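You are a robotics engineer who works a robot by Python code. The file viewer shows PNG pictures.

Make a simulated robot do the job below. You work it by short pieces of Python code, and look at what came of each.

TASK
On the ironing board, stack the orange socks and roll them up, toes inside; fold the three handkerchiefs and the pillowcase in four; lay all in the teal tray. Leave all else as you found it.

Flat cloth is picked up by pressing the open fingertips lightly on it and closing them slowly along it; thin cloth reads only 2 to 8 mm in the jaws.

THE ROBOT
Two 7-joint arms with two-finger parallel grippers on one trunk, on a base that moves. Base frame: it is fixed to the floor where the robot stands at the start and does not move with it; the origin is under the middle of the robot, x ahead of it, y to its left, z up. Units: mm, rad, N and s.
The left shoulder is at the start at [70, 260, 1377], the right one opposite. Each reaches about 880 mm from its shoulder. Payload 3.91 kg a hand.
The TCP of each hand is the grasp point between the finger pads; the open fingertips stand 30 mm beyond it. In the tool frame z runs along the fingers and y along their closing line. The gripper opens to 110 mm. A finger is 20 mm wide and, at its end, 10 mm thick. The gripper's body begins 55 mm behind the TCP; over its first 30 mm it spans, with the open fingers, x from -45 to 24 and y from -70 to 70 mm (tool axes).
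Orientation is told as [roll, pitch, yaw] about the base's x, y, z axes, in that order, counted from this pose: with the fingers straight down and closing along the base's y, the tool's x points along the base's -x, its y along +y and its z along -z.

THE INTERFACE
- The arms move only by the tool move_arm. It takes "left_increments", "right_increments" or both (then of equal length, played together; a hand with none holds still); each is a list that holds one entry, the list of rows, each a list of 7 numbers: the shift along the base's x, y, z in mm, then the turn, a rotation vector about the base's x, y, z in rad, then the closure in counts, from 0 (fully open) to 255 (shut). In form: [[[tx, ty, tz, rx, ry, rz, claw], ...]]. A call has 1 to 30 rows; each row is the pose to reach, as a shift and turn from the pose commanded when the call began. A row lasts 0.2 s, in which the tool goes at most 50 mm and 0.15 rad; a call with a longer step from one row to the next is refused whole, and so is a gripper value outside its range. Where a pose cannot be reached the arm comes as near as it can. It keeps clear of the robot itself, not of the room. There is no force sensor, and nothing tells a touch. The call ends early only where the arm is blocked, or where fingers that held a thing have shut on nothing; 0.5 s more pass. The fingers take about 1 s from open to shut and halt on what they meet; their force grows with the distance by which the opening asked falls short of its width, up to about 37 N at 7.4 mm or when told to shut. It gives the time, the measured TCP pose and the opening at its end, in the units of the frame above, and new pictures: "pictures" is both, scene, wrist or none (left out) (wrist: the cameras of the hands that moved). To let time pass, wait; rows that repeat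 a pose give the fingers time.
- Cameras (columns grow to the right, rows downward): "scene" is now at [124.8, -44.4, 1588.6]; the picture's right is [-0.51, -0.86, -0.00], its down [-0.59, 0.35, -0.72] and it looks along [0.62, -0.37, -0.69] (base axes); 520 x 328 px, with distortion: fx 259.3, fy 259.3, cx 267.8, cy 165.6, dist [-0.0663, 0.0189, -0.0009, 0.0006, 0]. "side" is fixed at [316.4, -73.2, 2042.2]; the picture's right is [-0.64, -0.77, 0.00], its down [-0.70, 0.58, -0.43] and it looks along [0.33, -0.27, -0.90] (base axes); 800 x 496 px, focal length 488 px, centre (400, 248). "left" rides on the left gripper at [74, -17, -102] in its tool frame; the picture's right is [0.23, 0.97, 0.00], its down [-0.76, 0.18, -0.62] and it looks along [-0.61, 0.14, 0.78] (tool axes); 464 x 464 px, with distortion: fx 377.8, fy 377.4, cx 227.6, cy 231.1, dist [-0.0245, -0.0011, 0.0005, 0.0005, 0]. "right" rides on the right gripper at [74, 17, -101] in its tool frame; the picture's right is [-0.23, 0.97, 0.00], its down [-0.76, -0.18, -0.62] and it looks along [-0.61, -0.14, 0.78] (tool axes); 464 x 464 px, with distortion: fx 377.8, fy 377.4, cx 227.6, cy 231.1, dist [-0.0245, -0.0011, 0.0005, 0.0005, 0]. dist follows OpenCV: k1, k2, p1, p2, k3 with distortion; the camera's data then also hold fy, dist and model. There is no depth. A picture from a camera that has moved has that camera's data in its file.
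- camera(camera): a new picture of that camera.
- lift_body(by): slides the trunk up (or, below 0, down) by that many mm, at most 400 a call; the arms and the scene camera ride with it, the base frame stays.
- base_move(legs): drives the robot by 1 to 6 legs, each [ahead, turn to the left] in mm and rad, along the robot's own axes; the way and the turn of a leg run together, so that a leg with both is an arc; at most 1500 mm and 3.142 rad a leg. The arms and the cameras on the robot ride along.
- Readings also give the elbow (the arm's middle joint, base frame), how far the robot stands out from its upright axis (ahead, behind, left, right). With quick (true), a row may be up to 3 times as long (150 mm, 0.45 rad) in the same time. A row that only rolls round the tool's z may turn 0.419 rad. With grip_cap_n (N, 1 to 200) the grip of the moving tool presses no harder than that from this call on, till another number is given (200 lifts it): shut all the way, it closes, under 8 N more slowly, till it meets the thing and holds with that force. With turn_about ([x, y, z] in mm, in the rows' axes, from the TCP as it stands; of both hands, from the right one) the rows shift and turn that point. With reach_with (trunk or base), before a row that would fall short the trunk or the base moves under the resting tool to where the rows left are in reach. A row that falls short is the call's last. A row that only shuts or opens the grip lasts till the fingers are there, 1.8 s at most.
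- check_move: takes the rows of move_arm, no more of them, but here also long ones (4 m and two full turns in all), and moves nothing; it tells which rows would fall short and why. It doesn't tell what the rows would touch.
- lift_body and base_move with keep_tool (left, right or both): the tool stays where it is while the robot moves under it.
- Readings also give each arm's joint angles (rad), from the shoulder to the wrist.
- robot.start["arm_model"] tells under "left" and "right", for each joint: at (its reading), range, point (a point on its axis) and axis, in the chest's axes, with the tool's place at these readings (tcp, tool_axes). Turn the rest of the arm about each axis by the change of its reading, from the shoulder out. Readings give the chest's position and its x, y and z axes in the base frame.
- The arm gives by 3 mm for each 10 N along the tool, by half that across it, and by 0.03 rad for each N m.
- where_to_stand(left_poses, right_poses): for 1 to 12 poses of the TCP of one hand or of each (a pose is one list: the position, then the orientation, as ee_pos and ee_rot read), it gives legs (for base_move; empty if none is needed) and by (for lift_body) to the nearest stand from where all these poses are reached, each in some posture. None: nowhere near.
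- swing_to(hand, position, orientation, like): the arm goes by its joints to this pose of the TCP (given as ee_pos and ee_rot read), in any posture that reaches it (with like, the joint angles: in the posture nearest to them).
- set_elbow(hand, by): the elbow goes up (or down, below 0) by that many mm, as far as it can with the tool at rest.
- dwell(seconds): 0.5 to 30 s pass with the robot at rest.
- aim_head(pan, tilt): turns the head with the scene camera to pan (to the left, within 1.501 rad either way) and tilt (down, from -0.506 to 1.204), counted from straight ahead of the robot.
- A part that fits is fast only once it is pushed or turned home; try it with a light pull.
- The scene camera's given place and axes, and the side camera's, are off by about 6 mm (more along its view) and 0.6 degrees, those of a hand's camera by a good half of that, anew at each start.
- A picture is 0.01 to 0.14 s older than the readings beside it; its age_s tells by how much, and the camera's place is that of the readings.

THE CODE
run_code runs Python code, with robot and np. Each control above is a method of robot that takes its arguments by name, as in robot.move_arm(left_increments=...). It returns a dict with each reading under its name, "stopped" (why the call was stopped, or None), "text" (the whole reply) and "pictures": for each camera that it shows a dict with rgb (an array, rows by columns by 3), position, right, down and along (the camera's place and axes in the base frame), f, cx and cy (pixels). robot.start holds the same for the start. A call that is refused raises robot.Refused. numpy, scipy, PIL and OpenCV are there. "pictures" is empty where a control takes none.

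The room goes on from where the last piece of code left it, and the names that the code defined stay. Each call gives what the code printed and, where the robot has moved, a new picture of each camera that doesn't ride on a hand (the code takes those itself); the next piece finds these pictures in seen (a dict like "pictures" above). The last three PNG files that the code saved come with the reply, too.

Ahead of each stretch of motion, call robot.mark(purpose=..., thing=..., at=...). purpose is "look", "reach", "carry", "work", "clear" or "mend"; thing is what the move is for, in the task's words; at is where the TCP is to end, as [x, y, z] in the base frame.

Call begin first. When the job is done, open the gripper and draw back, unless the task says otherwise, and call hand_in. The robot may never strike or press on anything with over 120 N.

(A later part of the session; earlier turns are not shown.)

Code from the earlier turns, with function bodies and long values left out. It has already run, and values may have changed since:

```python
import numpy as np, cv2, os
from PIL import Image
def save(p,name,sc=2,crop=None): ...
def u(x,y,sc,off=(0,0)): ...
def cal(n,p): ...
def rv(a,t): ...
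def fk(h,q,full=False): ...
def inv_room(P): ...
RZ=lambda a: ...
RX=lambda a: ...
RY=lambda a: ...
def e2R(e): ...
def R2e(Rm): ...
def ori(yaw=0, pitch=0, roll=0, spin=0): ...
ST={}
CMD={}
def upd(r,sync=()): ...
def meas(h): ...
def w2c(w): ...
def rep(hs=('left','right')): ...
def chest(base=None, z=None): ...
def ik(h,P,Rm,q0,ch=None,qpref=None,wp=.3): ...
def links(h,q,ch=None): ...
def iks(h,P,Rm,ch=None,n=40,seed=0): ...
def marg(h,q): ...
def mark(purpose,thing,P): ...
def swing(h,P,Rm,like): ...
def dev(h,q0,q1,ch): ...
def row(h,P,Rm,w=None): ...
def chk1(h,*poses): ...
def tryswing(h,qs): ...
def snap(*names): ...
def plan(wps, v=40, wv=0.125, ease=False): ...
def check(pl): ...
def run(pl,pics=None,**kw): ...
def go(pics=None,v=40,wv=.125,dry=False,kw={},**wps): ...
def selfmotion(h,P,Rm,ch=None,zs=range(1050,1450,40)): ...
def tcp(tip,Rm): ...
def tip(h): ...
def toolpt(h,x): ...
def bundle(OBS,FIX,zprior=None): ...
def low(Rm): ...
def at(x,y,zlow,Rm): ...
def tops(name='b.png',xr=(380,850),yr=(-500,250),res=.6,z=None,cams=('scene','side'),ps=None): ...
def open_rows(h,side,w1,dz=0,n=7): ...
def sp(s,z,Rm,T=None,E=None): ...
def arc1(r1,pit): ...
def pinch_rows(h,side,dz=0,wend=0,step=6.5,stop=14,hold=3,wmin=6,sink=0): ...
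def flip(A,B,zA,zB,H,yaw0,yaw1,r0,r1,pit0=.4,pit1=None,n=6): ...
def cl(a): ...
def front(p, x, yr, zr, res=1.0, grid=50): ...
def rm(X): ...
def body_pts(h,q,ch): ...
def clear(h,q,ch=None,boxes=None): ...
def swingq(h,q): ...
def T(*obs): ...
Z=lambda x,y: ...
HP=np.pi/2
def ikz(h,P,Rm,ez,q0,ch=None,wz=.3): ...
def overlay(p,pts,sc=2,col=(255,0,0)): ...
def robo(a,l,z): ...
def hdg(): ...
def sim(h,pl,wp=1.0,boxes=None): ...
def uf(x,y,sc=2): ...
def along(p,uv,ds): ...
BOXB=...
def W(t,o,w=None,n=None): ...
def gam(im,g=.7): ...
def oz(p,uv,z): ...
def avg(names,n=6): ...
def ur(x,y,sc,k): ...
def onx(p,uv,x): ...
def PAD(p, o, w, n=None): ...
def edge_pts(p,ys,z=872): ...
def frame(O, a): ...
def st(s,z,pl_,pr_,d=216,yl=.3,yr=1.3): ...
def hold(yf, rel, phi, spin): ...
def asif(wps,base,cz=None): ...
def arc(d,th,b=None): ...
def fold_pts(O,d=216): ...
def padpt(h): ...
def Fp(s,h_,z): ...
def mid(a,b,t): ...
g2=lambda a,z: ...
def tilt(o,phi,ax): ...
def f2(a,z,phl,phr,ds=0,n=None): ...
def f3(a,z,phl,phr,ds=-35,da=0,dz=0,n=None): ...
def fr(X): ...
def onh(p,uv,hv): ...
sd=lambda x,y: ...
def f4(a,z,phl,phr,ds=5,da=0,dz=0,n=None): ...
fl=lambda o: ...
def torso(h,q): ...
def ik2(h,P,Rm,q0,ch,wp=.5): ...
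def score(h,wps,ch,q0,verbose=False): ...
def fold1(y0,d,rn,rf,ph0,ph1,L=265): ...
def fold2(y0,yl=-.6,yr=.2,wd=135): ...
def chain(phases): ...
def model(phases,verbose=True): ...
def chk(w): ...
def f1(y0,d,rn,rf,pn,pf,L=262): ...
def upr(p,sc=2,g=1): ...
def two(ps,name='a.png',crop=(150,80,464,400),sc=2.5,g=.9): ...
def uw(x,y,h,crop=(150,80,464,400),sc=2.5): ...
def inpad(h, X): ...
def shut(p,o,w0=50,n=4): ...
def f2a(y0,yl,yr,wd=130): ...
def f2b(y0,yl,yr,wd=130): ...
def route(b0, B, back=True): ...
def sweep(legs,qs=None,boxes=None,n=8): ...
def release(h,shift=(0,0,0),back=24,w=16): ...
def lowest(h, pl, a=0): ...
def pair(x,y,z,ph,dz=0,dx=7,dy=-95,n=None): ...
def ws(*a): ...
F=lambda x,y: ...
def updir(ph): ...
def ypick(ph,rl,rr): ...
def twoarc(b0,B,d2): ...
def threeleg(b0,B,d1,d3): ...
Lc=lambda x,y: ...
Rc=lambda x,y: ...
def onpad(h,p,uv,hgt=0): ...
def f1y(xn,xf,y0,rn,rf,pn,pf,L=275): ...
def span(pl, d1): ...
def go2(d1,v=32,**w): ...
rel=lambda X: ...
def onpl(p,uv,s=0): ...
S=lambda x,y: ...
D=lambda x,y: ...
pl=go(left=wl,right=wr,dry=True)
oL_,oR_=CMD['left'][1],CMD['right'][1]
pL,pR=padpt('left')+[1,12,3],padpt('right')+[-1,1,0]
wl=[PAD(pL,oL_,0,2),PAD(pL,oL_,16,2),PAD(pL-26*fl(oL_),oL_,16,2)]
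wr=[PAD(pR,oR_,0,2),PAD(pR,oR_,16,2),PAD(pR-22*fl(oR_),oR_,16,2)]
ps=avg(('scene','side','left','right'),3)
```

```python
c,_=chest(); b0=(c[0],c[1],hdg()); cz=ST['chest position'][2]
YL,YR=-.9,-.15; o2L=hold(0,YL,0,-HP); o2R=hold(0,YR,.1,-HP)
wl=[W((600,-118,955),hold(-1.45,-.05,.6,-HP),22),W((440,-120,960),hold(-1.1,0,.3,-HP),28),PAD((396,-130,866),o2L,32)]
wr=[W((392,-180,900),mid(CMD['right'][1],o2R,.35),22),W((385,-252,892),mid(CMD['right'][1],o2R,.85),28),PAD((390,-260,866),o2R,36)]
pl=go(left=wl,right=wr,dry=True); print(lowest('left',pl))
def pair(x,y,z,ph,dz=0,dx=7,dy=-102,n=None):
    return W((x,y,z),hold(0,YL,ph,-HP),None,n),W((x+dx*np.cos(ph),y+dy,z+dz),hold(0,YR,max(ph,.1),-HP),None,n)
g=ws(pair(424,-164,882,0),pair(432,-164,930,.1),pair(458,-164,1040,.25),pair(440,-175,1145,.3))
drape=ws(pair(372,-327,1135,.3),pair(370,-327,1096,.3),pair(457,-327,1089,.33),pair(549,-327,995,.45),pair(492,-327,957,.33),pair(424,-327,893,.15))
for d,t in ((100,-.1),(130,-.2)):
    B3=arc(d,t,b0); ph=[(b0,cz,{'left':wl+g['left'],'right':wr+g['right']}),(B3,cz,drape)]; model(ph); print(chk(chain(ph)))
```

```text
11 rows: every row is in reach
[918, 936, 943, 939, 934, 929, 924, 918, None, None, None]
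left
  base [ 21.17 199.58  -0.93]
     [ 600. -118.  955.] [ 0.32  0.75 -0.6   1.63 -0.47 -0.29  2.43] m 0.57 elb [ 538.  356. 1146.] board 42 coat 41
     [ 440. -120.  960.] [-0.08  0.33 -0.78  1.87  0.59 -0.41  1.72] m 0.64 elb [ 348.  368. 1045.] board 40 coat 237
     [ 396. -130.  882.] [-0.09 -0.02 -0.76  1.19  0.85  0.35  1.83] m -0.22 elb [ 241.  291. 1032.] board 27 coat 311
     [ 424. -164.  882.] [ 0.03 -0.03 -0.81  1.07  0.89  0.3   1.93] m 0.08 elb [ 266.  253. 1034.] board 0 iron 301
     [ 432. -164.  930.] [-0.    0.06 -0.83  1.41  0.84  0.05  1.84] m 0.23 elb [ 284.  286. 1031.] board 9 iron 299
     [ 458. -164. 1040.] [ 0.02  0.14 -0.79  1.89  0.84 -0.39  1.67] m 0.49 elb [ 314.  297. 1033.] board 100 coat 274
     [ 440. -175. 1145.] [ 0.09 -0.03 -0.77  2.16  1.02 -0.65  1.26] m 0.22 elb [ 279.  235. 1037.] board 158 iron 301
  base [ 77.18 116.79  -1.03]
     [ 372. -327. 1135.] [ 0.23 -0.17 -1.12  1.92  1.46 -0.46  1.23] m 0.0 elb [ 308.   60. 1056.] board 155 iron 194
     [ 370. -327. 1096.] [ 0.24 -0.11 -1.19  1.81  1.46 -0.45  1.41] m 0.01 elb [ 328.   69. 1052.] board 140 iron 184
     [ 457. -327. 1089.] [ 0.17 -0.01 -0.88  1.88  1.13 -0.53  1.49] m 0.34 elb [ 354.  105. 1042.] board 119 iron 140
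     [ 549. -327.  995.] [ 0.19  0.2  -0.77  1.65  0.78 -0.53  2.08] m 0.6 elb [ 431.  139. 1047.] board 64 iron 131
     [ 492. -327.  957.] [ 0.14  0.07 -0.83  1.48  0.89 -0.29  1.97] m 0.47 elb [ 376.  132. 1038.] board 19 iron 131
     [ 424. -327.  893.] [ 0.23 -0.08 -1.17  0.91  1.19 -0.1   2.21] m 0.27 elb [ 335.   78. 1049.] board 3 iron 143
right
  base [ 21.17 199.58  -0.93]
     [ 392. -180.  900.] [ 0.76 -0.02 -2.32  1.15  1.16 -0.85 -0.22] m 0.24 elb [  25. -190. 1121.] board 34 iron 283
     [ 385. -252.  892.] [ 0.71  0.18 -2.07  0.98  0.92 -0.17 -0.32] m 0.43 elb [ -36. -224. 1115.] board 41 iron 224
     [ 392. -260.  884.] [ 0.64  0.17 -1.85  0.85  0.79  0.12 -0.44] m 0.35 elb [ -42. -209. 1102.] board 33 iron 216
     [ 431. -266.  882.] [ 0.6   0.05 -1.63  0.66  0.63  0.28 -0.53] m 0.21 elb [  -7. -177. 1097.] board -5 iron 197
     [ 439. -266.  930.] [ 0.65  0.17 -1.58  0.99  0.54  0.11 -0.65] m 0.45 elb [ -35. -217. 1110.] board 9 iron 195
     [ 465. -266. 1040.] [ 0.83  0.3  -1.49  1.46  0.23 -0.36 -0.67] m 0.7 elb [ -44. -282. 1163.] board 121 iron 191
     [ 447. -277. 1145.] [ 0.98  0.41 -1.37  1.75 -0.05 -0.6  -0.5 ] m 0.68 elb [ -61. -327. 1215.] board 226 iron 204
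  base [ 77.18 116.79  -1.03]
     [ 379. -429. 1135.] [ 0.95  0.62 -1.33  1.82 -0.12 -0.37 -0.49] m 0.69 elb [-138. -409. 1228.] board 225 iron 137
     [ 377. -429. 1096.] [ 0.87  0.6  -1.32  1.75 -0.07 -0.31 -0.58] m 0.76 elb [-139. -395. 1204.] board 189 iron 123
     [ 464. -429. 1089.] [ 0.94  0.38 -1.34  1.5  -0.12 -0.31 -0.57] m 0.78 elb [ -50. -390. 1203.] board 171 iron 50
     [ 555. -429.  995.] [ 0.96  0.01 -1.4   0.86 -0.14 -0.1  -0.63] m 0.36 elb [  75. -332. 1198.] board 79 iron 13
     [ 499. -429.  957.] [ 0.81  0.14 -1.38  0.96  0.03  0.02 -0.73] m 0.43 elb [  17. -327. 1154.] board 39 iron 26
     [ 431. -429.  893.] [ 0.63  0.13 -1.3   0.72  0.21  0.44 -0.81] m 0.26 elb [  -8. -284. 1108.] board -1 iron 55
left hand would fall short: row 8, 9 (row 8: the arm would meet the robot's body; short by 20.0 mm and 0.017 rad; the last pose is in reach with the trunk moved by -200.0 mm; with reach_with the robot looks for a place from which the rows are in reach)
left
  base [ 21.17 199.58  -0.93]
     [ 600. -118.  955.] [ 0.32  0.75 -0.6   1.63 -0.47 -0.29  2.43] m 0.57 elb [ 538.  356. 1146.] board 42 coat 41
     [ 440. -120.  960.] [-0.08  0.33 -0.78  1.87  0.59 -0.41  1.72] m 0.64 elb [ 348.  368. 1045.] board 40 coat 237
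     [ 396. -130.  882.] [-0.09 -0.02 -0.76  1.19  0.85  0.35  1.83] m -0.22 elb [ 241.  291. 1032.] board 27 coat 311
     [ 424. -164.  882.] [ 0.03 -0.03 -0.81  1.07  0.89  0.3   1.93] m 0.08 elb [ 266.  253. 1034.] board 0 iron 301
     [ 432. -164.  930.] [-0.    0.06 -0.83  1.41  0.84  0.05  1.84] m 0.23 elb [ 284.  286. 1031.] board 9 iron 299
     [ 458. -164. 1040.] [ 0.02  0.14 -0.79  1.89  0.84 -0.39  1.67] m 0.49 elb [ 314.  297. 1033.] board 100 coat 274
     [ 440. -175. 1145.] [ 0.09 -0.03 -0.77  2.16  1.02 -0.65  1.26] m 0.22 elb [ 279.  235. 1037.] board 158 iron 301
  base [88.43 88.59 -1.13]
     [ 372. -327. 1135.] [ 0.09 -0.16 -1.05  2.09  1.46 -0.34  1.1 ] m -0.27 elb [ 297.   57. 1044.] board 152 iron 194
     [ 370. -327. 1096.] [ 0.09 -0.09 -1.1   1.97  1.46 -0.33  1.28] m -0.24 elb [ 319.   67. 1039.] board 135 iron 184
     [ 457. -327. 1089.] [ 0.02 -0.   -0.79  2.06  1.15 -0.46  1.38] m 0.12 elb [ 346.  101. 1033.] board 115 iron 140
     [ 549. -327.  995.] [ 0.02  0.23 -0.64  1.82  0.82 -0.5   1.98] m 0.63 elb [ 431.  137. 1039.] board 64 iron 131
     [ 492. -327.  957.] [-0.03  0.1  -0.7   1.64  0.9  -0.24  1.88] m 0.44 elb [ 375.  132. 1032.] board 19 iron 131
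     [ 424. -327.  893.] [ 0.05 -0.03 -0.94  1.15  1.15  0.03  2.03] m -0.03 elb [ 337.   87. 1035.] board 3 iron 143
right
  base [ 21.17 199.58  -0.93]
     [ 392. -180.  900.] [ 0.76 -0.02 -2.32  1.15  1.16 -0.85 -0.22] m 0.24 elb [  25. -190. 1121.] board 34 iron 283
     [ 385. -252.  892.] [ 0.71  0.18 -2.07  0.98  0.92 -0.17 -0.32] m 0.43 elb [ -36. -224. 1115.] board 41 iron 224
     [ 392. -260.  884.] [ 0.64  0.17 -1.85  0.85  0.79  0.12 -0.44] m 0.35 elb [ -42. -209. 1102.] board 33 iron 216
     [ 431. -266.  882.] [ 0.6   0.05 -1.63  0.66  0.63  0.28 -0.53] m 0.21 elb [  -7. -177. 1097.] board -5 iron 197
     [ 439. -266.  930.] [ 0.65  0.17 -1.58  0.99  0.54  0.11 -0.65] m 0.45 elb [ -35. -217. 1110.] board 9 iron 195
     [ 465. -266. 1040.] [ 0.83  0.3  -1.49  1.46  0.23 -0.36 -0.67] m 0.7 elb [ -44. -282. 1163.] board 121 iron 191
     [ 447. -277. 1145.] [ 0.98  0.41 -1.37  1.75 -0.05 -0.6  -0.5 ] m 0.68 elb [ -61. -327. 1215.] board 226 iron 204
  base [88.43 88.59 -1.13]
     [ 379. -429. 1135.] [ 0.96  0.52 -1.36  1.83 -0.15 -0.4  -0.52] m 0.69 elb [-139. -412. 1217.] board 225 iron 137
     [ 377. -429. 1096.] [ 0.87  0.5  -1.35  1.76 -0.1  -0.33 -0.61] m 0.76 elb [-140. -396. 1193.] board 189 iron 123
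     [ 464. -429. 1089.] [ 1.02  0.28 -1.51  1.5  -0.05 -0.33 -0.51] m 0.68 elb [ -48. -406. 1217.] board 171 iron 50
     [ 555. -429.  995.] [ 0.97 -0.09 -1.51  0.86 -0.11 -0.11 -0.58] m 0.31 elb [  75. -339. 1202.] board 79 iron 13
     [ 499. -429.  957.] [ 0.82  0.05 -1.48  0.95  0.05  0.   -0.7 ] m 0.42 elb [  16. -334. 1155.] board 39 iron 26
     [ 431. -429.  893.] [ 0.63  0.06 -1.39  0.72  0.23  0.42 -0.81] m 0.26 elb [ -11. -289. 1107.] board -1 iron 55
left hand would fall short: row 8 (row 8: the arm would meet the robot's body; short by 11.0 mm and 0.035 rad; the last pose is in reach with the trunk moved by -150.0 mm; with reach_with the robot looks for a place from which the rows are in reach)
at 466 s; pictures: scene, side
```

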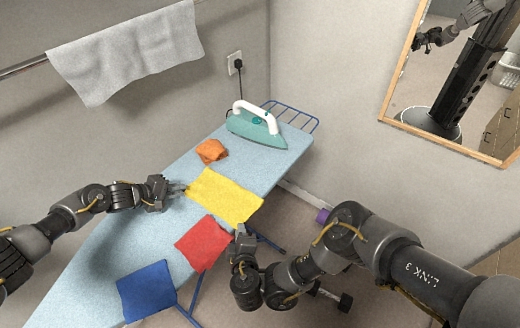

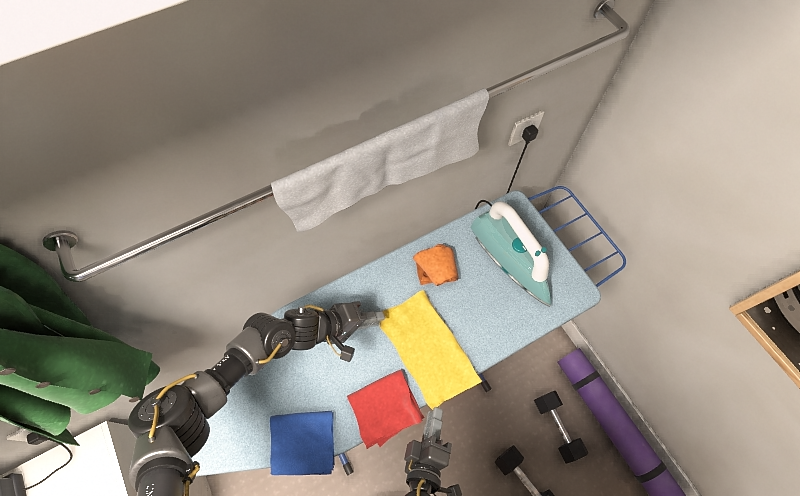

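```python
YL,YR=-.82,-.08; o2L=hold(0,YL,0,-HP); o2R=hold(0,YR,.1,-HP)
wl=[W((600,-118,955),hold(-1.45,-.05,.6,-HP),22),W((435,-135,965),hold(-1.05,0,.3,-HP),28),PAD((399,-138,866),o2L,32)]
wr=[W((392,-180,900),mid(CMD['right'][1],o2R,.35),22),W((385,-255,892),mid(CMD['right'][1],o2R,.85),28),PAD((390,-263,866),o2R,36)]
def pair(x,y,z,ph,dz=0,dx=6,dy=-102,n=None,yl=None,yr=None):
    return W((x,y,z),hold(0,YL if yl is None else yl,ph,-HP),None,n),W((x+dx*np.cos(ph),y+dy,z+dz),hold(0,YR if yr is None else yr,max(ph,.1),-HP),None,n)
g=ws(pair(425,-164,882,0),pair(432,-164,930,.1),pair(458,-164,1040,.25,yl=-.9),pair(440,-175,1145,.3,yl=-1.0))
K=dict(yl=-1.05,yr=-.2)
drape=ws(pair(378,-327,1135,.3,**K),pair(376,-327,1096,.3,**K),pair(457,-327,1089,.33,**K),pair(549,-327,995,.45,yl=-.95,yr=-.2),pair(492,-327,957,.33,yl=-.95,yr=-.2),pair(424,-327,893,.15,yl=-.95,yr=-.2))
for B3 in (arc(100,-.15,b0),(55,95,-1.08)):
    ph=[(b0,cz,{'left':wl+g['left'],'right':wr+g['right']}),(B3,cz,drape)]; print(np.round(B3,2),chk(chain(ph)))
ph[1]=(arc(100,-.15,b0),cz,drape); model(ph)
```

```text
[ 75.07 115.46  -1.08] every row is in reach
[55.   95.   -1.08] every row is in reach
left
  base [ 21.17 199.58  -0.93]
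     [ 600. -118.  955.] [ 0.32  0.75 -0.6   1.63 -0.47 -0.29  2.43] m 0.57 elb [ 538.  356. 1146.] board 42 coat 41
     [ 435. -135.  965.] [-0.02  0.3  -0.87  1.85  0.73 -0.45  1.68] m 0.65 elb [ 349.  342. 1041.] board 46 coat 236
     [ 399. -138.  882.] [ 0.03 -0.04 -0.99  1.03  1.14  0.22  2.02] m -0.14 elb [ 255.  252. 1034.] board 24 coat 311
     [ 425. -164.  882.] [ 0.14 -0.04 -1.05  0.91  1.17  0.14  2.12] m 0.11 elb [ 276.  221. 1039.] board -1 iron 301
     [ 432. -164.  930.] [ 0.06  0.05 -0.95  1.34  1.04 -0.02  1.89] m 0.22 elb [ 290.  264. 1033.] board 9 iron 299
     [ 458. -164. 1040.] [ 0.07  0.19 -0.89  1.88  0.94 -0.42  1.71] m 0.52 elb [ 339.  292. 1037.] board 100 coat 249
     [ 440. -175. 1145.] [ 0.12  0.12 -0.82  2.18  0.93 -0.7   1.46] m 0.33 elb [ 330.  259. 1038.] board 127 coat 264
  base [ 75.07 115.46  -1.08]
     [ 378. -327. 1135.] [ 0.15 -0.04 -1.02  2.06  1.23 -0.51  1.31] m 0.11 elb [ 336.   94. 1040.] board 126 iron 190
     [ 376. -327. 1096.] [ 0.09 -0.02 -0.98  1.96  1.11 -0.43  1.46] m 0.03 elb [ 332.  118. 1036.] board 124 iron 180
     [ 457. -327. 1089.] [ 0.11  0.14 -0.82  1.98  0.92 -0.55  1.66] m 0.53 elb [ 393.  135. 1038.] board 102 iron 141
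     [ 549. -327.  995.] [ 0.12  0.23 -0.65  1.71  0.68 -0.49  2.09] m 0.63 elb [ 430.  150. 1044.] board 62 iron 132
     [ 492. -327.  957.] [ 0.08  0.11 -0.74  1.54  0.81 -0.25  1.97] m 0.51 elb [ 380.  142. 1035.] board 17 iron 132
     [ 424. -327.  893.] [ 0.14 -0.04 -0.98  1.06  1.06  0.02  2.09] m 0.19 elb [ 336.   98. 1039.] board 3 iron 143
right
  base [ 21.17 199.58  -0.93]
     [ 392. -180.  900.] [ 0.76 -0.   -2.31  1.16  1.14 -0.82 -0.21] m 0.25 elb [  21. -194. 1121.] board 34 iron 282
     [ 385. -255.  892.] [ 0.72  0.19 -2.05  0.96  0.89 -0.08 -0.3 ] m 0.43 elb [ -39. -230. 1118.] board 41 iron 221
     [ 392. -263.  884.] [ 0.65  0.18 -1.84  0.81  0.75  0.21 -0.41] m 0.32 elb [ -41. -214. 1106.] board 33 iron 213
     [ 431. -266.  882.] [ 0.62  0.06 -1.62  0.62  0.58  0.37 -0.52] m 0.19 elb [  -6. -182. 1101.] board -5 iron 197
     [ 438. -266.  930.] [ 0.67  0.19 -1.59  0.97  0.49  0.18 -0.62] m 0.43 elb [ -36. -225. 1115.] board 9 iron 195
     [ 464. -266. 1040.] [ 0.86  0.32 -1.5   1.44  0.18 -0.28 -0.62] m 0.72 elb [ -46. -291. 1172.] board 121 iron 190
     [ 446. -277. 1145.] [ 1.01  0.43 -1.39  1.73 -0.1  -0.5  -0.45] m 0.75 elb [ -65. -335. 1227.] board 226 iron 204
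  base [ 75.07 115.46  -1.08]
     [ 384. -429. 1135.] [ 0.97  0.53 -1.36  1.78 -0.1  -0.42 -0.51] m 0.73 elb [-132. -399. 1222.] board 224 iron 133
     [ 382. -429. 1096.] [ 0.88  0.52 -1.35  1.71 -0.05 -0.36 -0.6 ] m 0.8 elb [-133. -384. 1198.] board 187 iron 118
     [ 463. -429. 1089.] [ 0.93  0.3  -1.34  1.47 -0.11 -0.35 -0.61] m 0.7 elb [ -50. -375. 1196.] board 171 iron 51
     [ 554. -429.  995.] [ 0.96 -0.08 -1.41  0.79 -0.11 -0.12 -0.66] m 0.31 elb [  78. -314. 1199.] board 79 iron 18
     [ 498. -429.  957.] [ 0.81  0.06 -1.4   0.9   0.06 -0.   -0.74] m 0.39 elb [  19. -311. 1153.] board 39 iron 26
     [ 430. -429.  893.] [ 0.63  0.05 -1.3   0.65  0.23  0.43 -0.82] m 0.21 elb [  -3. -268. 1109.] board 0 iron 56
at 466 s; pictures: scene, side
```

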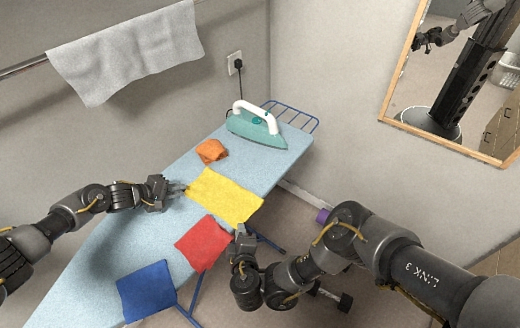

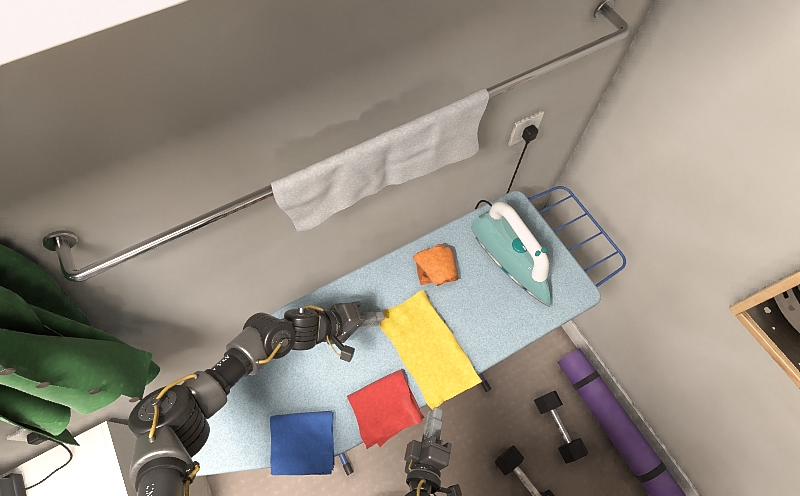

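```python
wl=[W((600,-118,955),hold(-1.45,-.05,.6,-HP),22),W((440,-135,968),hold(-1.05,0,.3,-HP),28),W((402,-138,935),hold(0,-.86,.12,-HP),30),PAD((399,-138,866),o2L,32)]
wr=[W((392,-180,900),mid(CMD['right'][1],o2R,.3),22),W((385,-245,894),mid(CMD['right'][1],o2R,.75),28),W((386,-260,888),mid(CMD['right'][1],o2R,.92),32),PAD((390,-263,866),o2R,36)]
mark('reach','yellow handkerchief',wr[-1][0])
go(left=wl,right=wr)
ps=avg(('side','left','right'),3); sd_=cal('side',ps['side'])
two(ps,'b.png',(150,110,464,400)); tops('a.png',(350,500),(-330,-60),.3,cams=('side',),ps=ps)
```

```text
left pos [ 379.1 -117.8  882.6] err [ 0.5 -1.8  0.6] rot err [-0.002  0.001 -0.001] w 31.8 q [ 0.01 -0.06 -0.92  1.05  1.09  0.26  1.97] elbow [ 250.  255. 1033.]
right pos [ 362.4 -260.5  887.3] err [0.3 0.1 0.4] rot err [ 0.001  0.003 -0.   ] w 35.5 q [ 0.77  0.11 -2.32  0.71  0.99 -0.05 -0.06] elbow [  -8. -220. 1123.]
t 469.8 stopped None chest z 1409.5
at 470 s; pictures: scene, side, b.png, a.png
```

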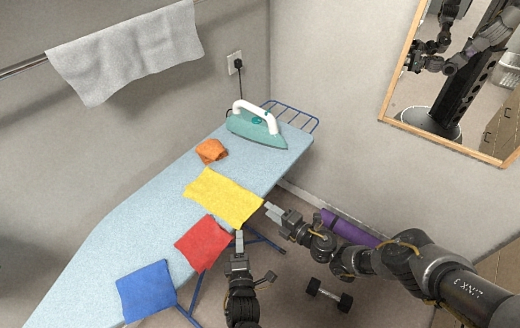

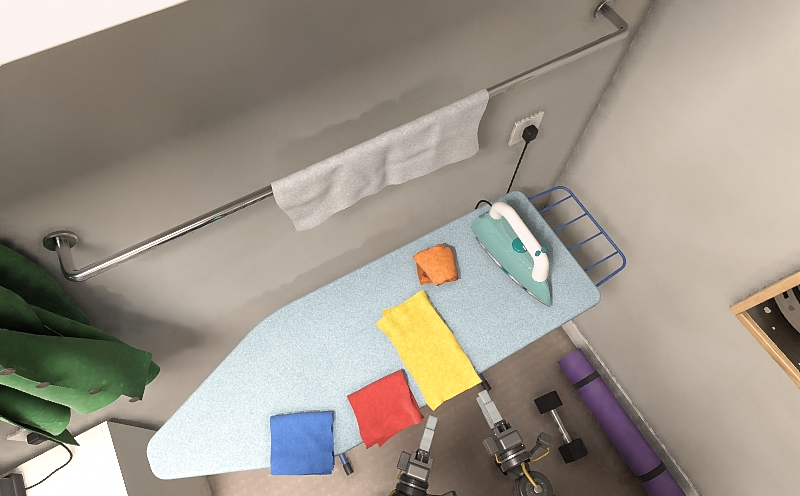

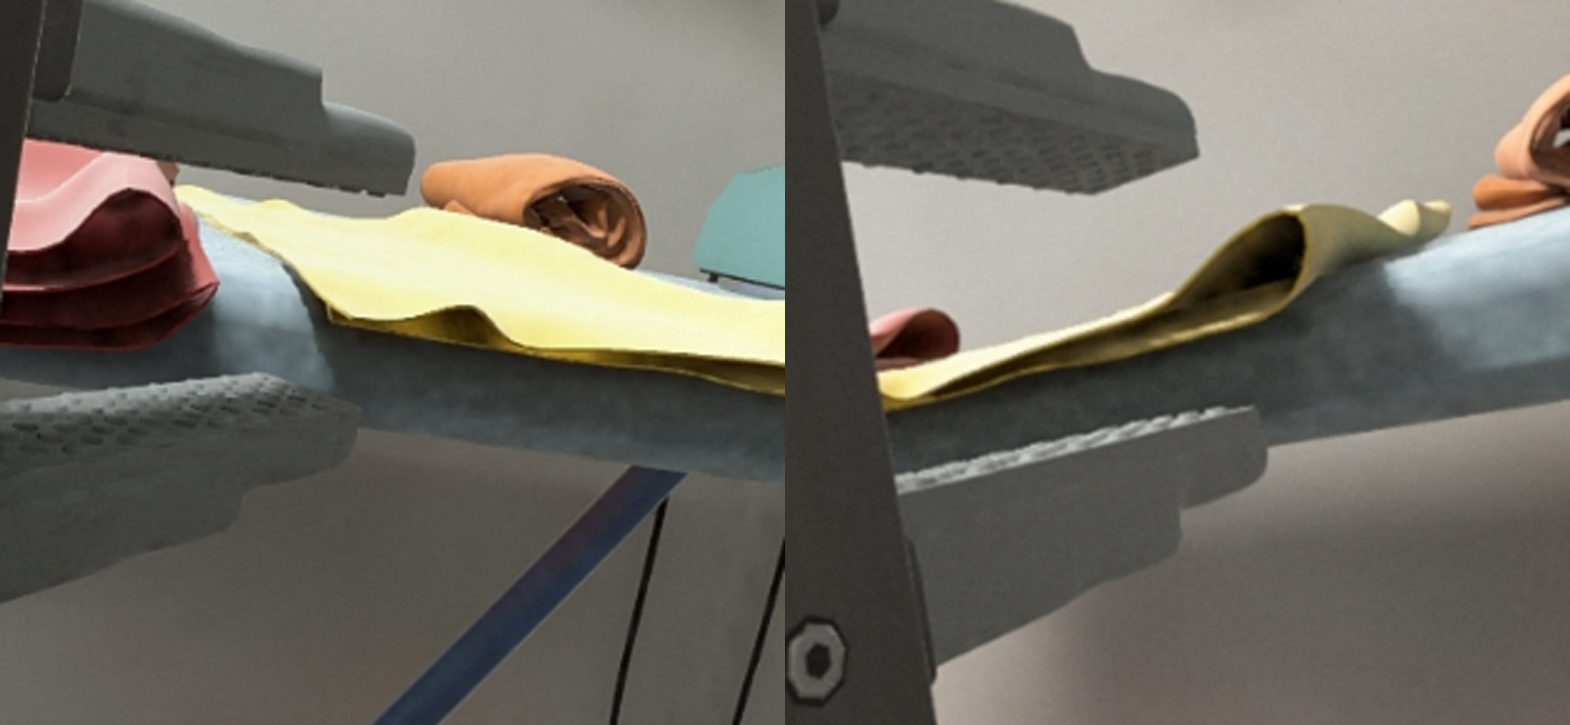

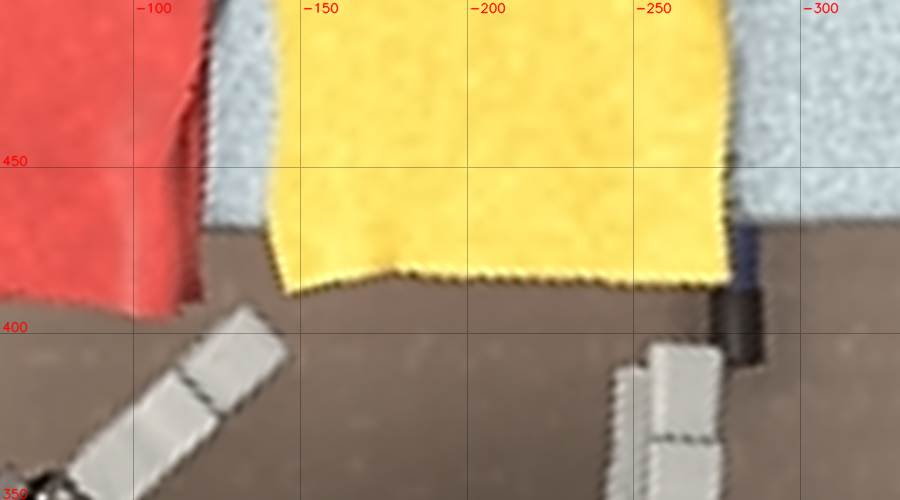

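```python
pL=np.array([424.5,-161,866.]); pR=np.array([432,-266,866.])
wl=[PAD(pL,o2L,32,3),PAD(pL+[0,0,13],o2L,16,3),PAD(pL+[0,0,15],o2L,0,2),PAD(pL+[0,0,15],o2L,0,1)]
wr=[PAD(pR,o2R,38,3),PAD(pR+[0,0,13],o2R,18,3),PAD(pR+[0,0,15],o2R,0,2),PAD(pR+[0,0,15],o2R,0,1)]
mark('reach','yellow handkerchief',wr[-1][0])
go(left=wl,right=wr)
ps=avg(('side','left','right'),3); sd_=cal('side',ps['side'])
two(ps,'b.png',(150,110,464,400)); tops('a.png',(350,500),(-330,-60),.3,cams=('side',),ps=ps)
```

```text
left pos [ 405.  -140.3  884. ] err [ 0.9 -1.3  2. ] rot err [-0.005 -0.002 -0.003] w 2.2 q [ 0.07 -0.07 -0.89  0.98  1.05  0.25  2.  ] elbow [ 263.  233. 1037.]
right pos [ 402.9 -264.1  884.9] err [ 0.6 -0.5 -0.1] rot err [0.001 0.    0.004] w 2.2 q [ 0.67 -0.04 -2.04  0.37  0.86  0.24 -0.08] elbow [  23. -165. 1105.]
t 473.0 stopped None chest z 1410.3
at 473 s; pictures: scene, side, b.png, a.png
```

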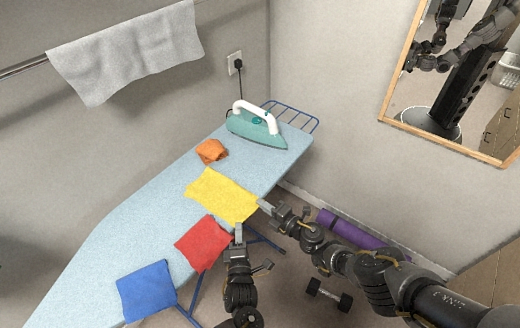

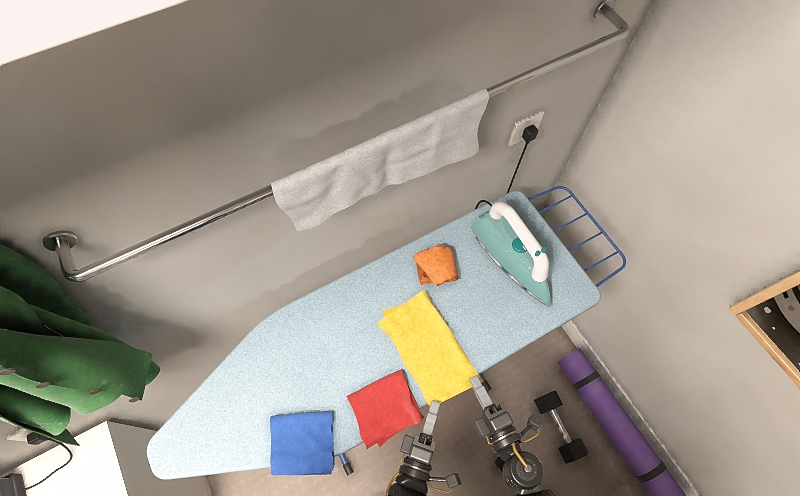

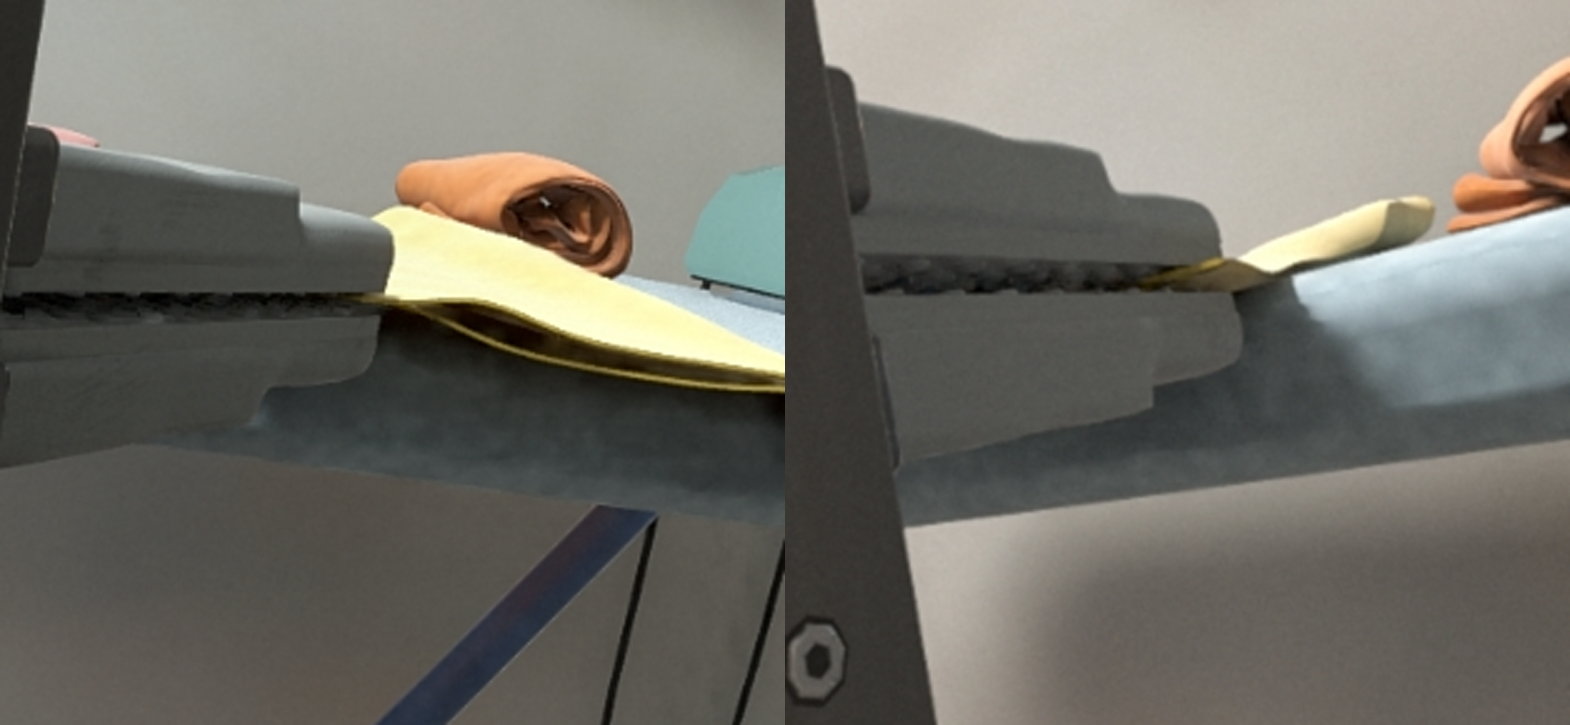

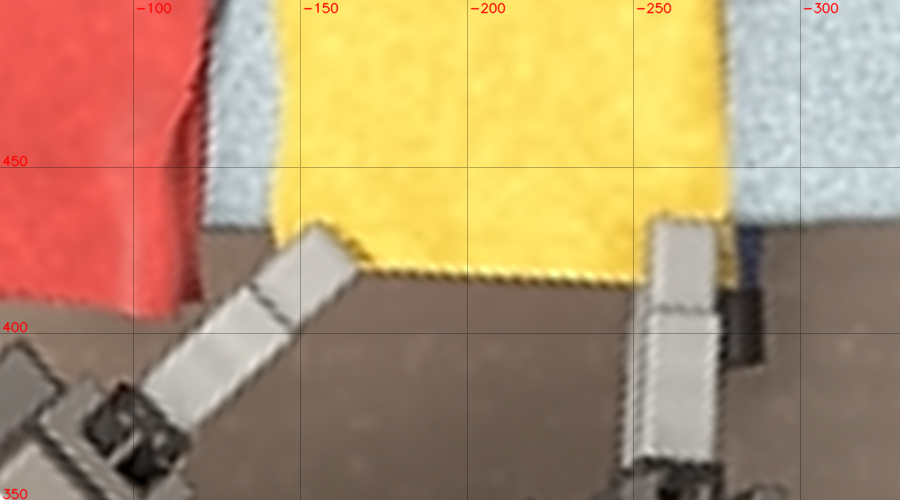

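```python
def pair(x,y,z,ph,dz=0,dx=7,dy=-104,n=None,yl=None,yr=None):
    return W((x,y,z),hold(0,YL if yl is None else yl,ph,-HP),None,n),W((x+dx*np.cos(ph),y+dy,z+dz),hold(0,YR if yr is None else yr,max(ph,.1),-HP),None,n)
B3=arc(100,-.15,b0)
lift=ws(pair(431,-162,932,.1,n=3),pair(457,-163,1040,.25,n=4,yl=-.88),pair(446,-168,1125,.3,n=3,yl=-.92))
e=ws(pair(380,-324,1150,.3,n=3,**K))
for h in lift: lift[h]+=asif(e[h],B3)
mark('work','yellow handkerchief',e['right'][0][0])
go(**lift); sweep([[100,-.15]])
upd(robot.base_move(legs=[[100,-.15]]),('left','right')); print(chest()[0],hdg(),tip('left'),tip('right'))
ps=snap('scene','side','left','right'); sc_,sd_=cal('scene',ps['scene']),cal('side',ps['side'])
save(sc_,'a.png',5,(140,100,340,280)); save(sd_,'b.png',5,(440,270,640,430))
Image.fromarray(np.hstack([upr(ps['left'],1.6),upr(ps['right'],1.6)])).save('c.png')
```

```text
left pos [ 370.2 -167.7 1154.7] err [-0.2 -1.9  0.3] rot err [-0.006  0.001 -0.001] w 2.2 q [ 0.1  -0.1  -0.94  2.1   1.16 -0.51  1.23] elbow [ 257.  217. 1041.]
right pos [ 381.9 -290.7 1158.2] err [ 0.  -1.2 -0.5] rot err [ 0.003 -0.003  0.001] w 2.2 q [ 1.45  0.48 -2.1   1.8   0.33 -0.45 -0.17] elbow [ -56. -377. 1354.]
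t 476.8 stopped None chest z 1410.5
end [ 75.07 115.46  -1.08] {'shelf': (346, 'right'), 'tray': (350, 'right'), 'dehum': (617, 'right'), 'board': (142, 'left'), 'iron': (140, 'right'), 'rail': (374, 'left'), 'wall': (444, 'right'), 'coat': (280, 'left'), 'side': (405, 'right'), 'plug': (468, 'right')}
[  76.1584  118.0842 1410.6   ] -1.078 [ 377.8347 -320.0778 1151.4651] [ 384.8317 -423.5464 1150.9417]
at 480 s; pictures: scene, side, a.png, b.png, c.png
```

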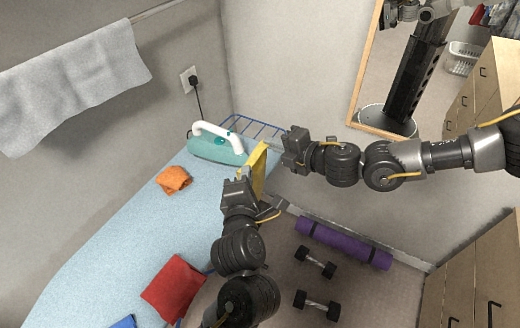

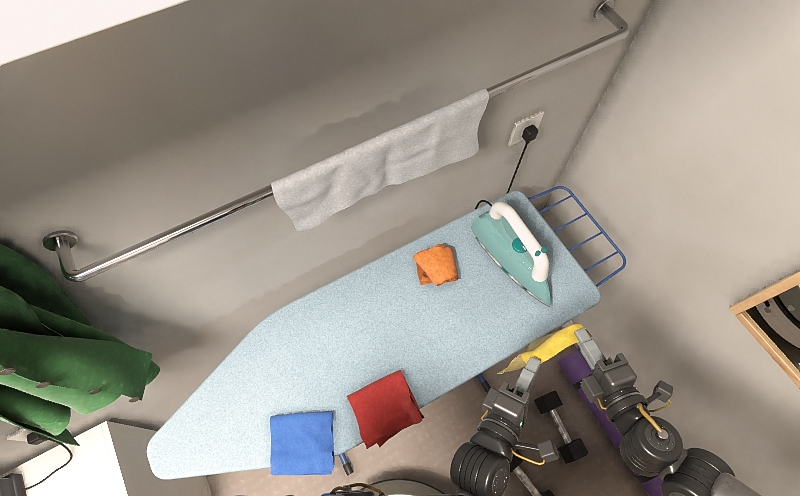

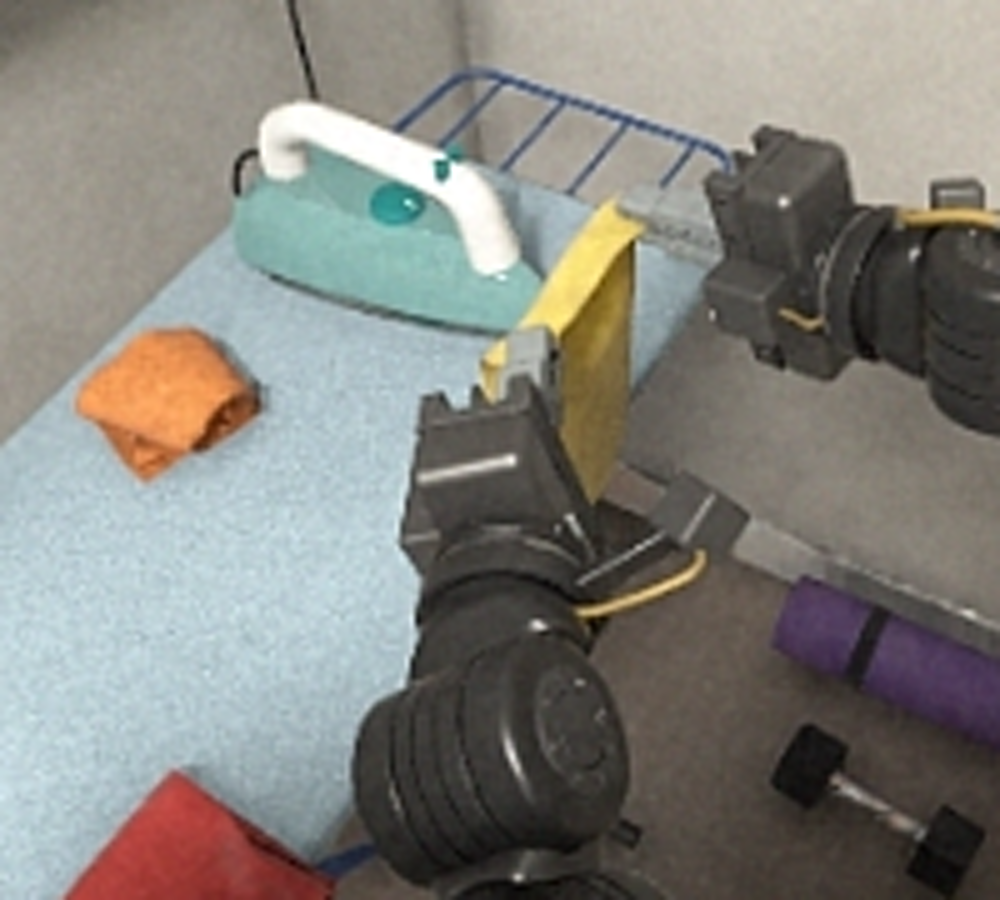

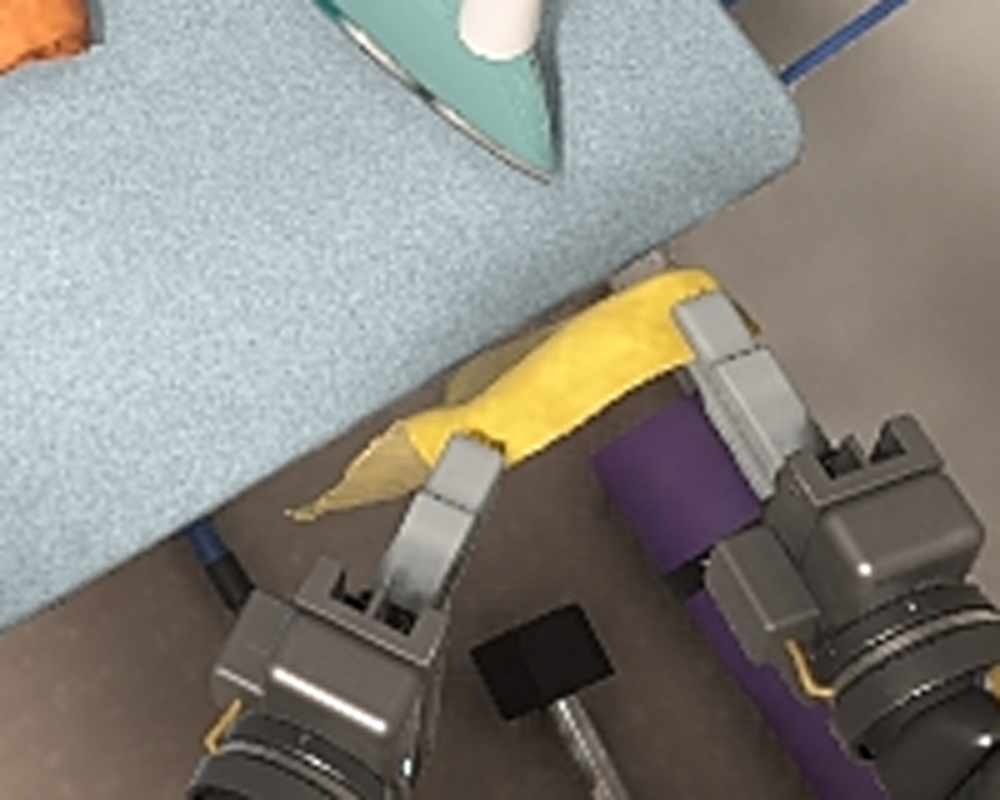

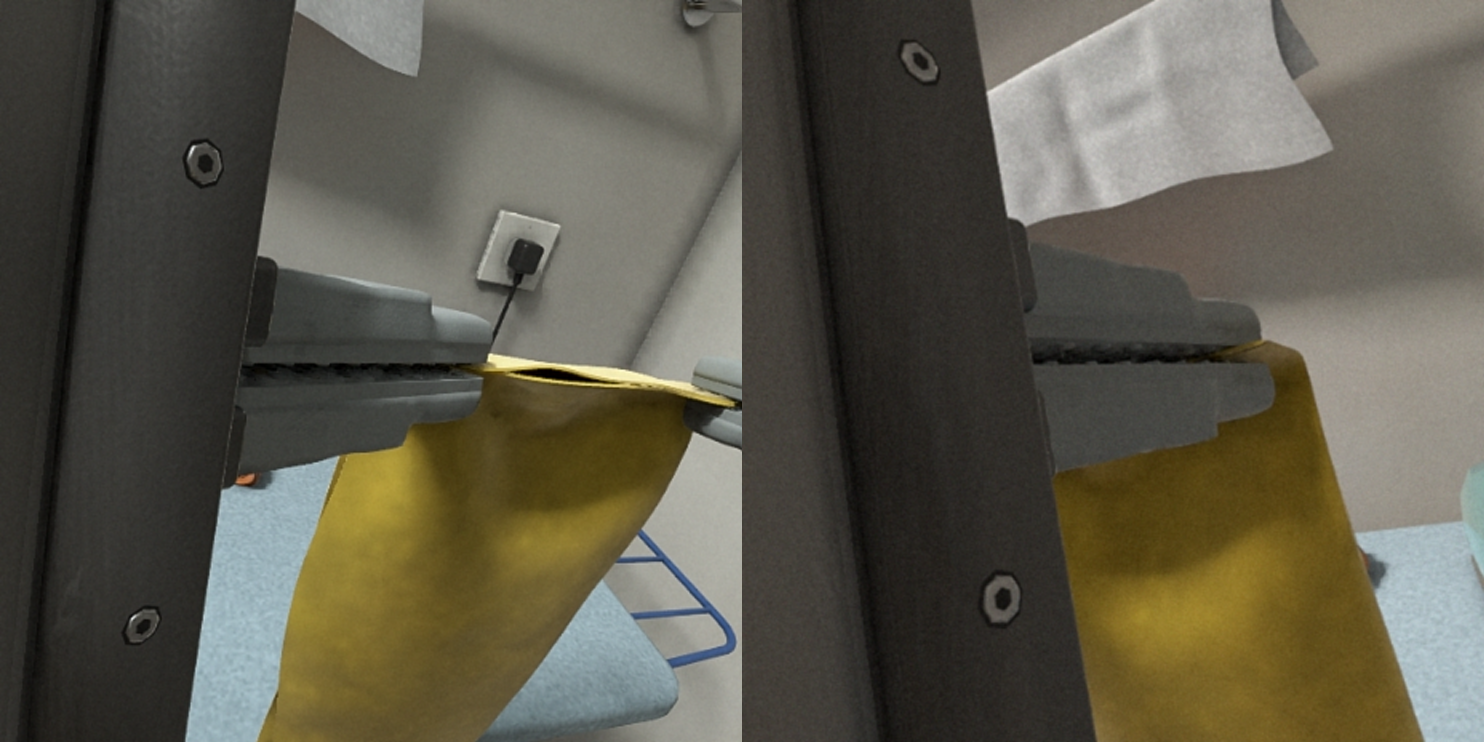

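```python
L2,R2=cal('left',ps['left']),cal('right',ps['right']); S=lambda x,y:(sc_,u(x,y,5,(140,100))); D=lambda x,y:(sd_,u(x,y,5,(440,270)))
for xy in ((287,514),(310,521),(340,490),(445,400),(460,370),(550,325)): print('side',xy,[oz(*D(*xy),z).round() for z in (905,960)])
for xy in ((622,450),(597,500)): print('scene',xy,[onx(*S(*xy),x).round() for x in (400,410,420)])
for xy in ((340,460),(300,570),(275,690),(259,738),(690,432),(620,560),(540,665),(480,738)):
    print('L',xy,[onx(L2,ur(*xy,1.6,-1),x).round() for x in (390,400)])
for xy in ((1305,365),(1355,535),(1420,738)):
    print('R',xy,[onx(R2,ur(xy[0]-742,xy[1],1.6,-1),x).round() for x in (390,400)])
print(edge_pts(sd_,[-280,-320,-360,-400,-440]))
```

```text
side (287, 514) [array([ 413., -315.,  905.]), array([ 409., -300.,  960.])]
side (310, 521) [array([ 405., -322.,  905.]), array([ 402., -307.,  960.])]
side (340, 490) [array([ 411., -342.,  905.]), array([ 407., -326.,  960.])]
side (445, 400) [array([ 422., -409.,  905.]), array([ 418., -390.,  960.])]
side (460, 370) [array([ 431., -423.,  905.]), array([ 426., -403.,  960.])]
side (550, 325) [array([ 428., -473.,  905.]), array([ 423., -451.,  960.])]
scene (622, 450) [array([ 400., -429.,  920.]), array([ 410., -446.,  893.]), array([ 420., -462.,  867.])]
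scene (597, 500) [array([ 400., -395.,  906.]), array([ 410., -411.,  879.]), array([ 420., -426.,  852.])]
L (340, 460) [array([ 390., -307., 1111.]), array([ 400., -312., 1103.])]
L (300, 570) [array([ 390., -306., 1068.]), array([ 400., -310., 1058.])]
L (275, 690) [array([ 390., -311., 1009.]), array([ 400., -315.,  994.])]
L (259, 738) [array([ 390., -311.,  981.]), array([ 400., -315.,  964.])]
L (690, 432) [array([ 390., -431., 1131.]), array([ 400., -445., 1126.])]
L (620, 560) [array([ 390., -434., 1071.]), array([ 400., -449., 1061.])]
L (540, 665) [array([ 390., -426., 1010.]), array([ 400., -439.,  995.])]
L (480, 738) [array([ 390., -416.,  961.]), array([ 400., -429.,  942.])]
R (1305, 365) [array([ 390., -441., 1143.]), array([ 400., -439., 1141.])]
R (1355, 535) [array([ 390., -441., 1100.]), array([ 400., -440., 1095.])]
R (1420, 738) [array([ 390., -443., 1043.]), array([ 400., -442., 1034.])]
[np.float64(435.0), np.float64(435.5), np.float64(437.0), np.float64(437.5), np.float64(439.0)]
at 480 s; pictures: none, as the robot has not moved
```

```python
K2=dict(yl=-.95,yr=-.18)
w=ws(pair(380,-324,1103,.3,dz=-5,n=3,**K),pair(462,-326,1096,.33,dz=-5,n=5,**K),pair(516,-326,1050,.4,dz=-4,n=3,yl=-1.0,yr=-.18),pair(555,-326,999,.45,dz=-2,n=3,**K2))
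pl=go(**w,dry=True); sim('left',pl,boxes=BOXB); sim('right',pl,boxes=BOXB)
mark('work','yellow handkerchief',w['right'][-1][0])
go(**w)
ps=avg(('scene','side'),3); sc_,sd_=cal('scene',ps['scene']),cal('side',ps['side'])
tops('a.png',(370,620),(-520,-250),.36,ps=ps)
```

```text
14 rows: every row is in reach
left model end q [ 0.11  0.23 -0.62  1.71  0.65 -0.49  2.08] err 0.0 clear {'board': 66, 'iron': 133, 'rail': 347, 'wall': 290, 'coat': 221, 'side': 576, 'plug': 391} elbow [ 430.  152. 1043.]
right model end q [ 1.01 -0.1  -1.53  0.72 -0.08 -0.05 -0.54] err 0.0 clear {'board': 81, 'iron': 13, 'rail': 366, 'wall': 286, 'coat': 708, 'side': 401, 'plug': 310} elbow [  91. -313. 1214.]
left pos [ 540.9 -303.4 1005.1] err [ 1.6 -1.8 -1.5] rot err [ 0.001 -0.004 -0.002] w 2.2 q [ 0.17  0.28 -0.73  1.69  0.72 -0.52  2.15] elbow [ 454.  147. 1051.]
right pos [ 536.4 -426.3 1008.5] err [ 1.7 -1.7 -1.3] rot err [ 0.003 -0.002  0.001] w 2.2 q [ 1.15 -0.14 -2.04  0.68  0.13 -0.04 -0.04] elbow [ 110. -320. 1247.]
t 484.3 stopped None chest z 1410.8
at 484 s; pictures: scene, side, a.png
```

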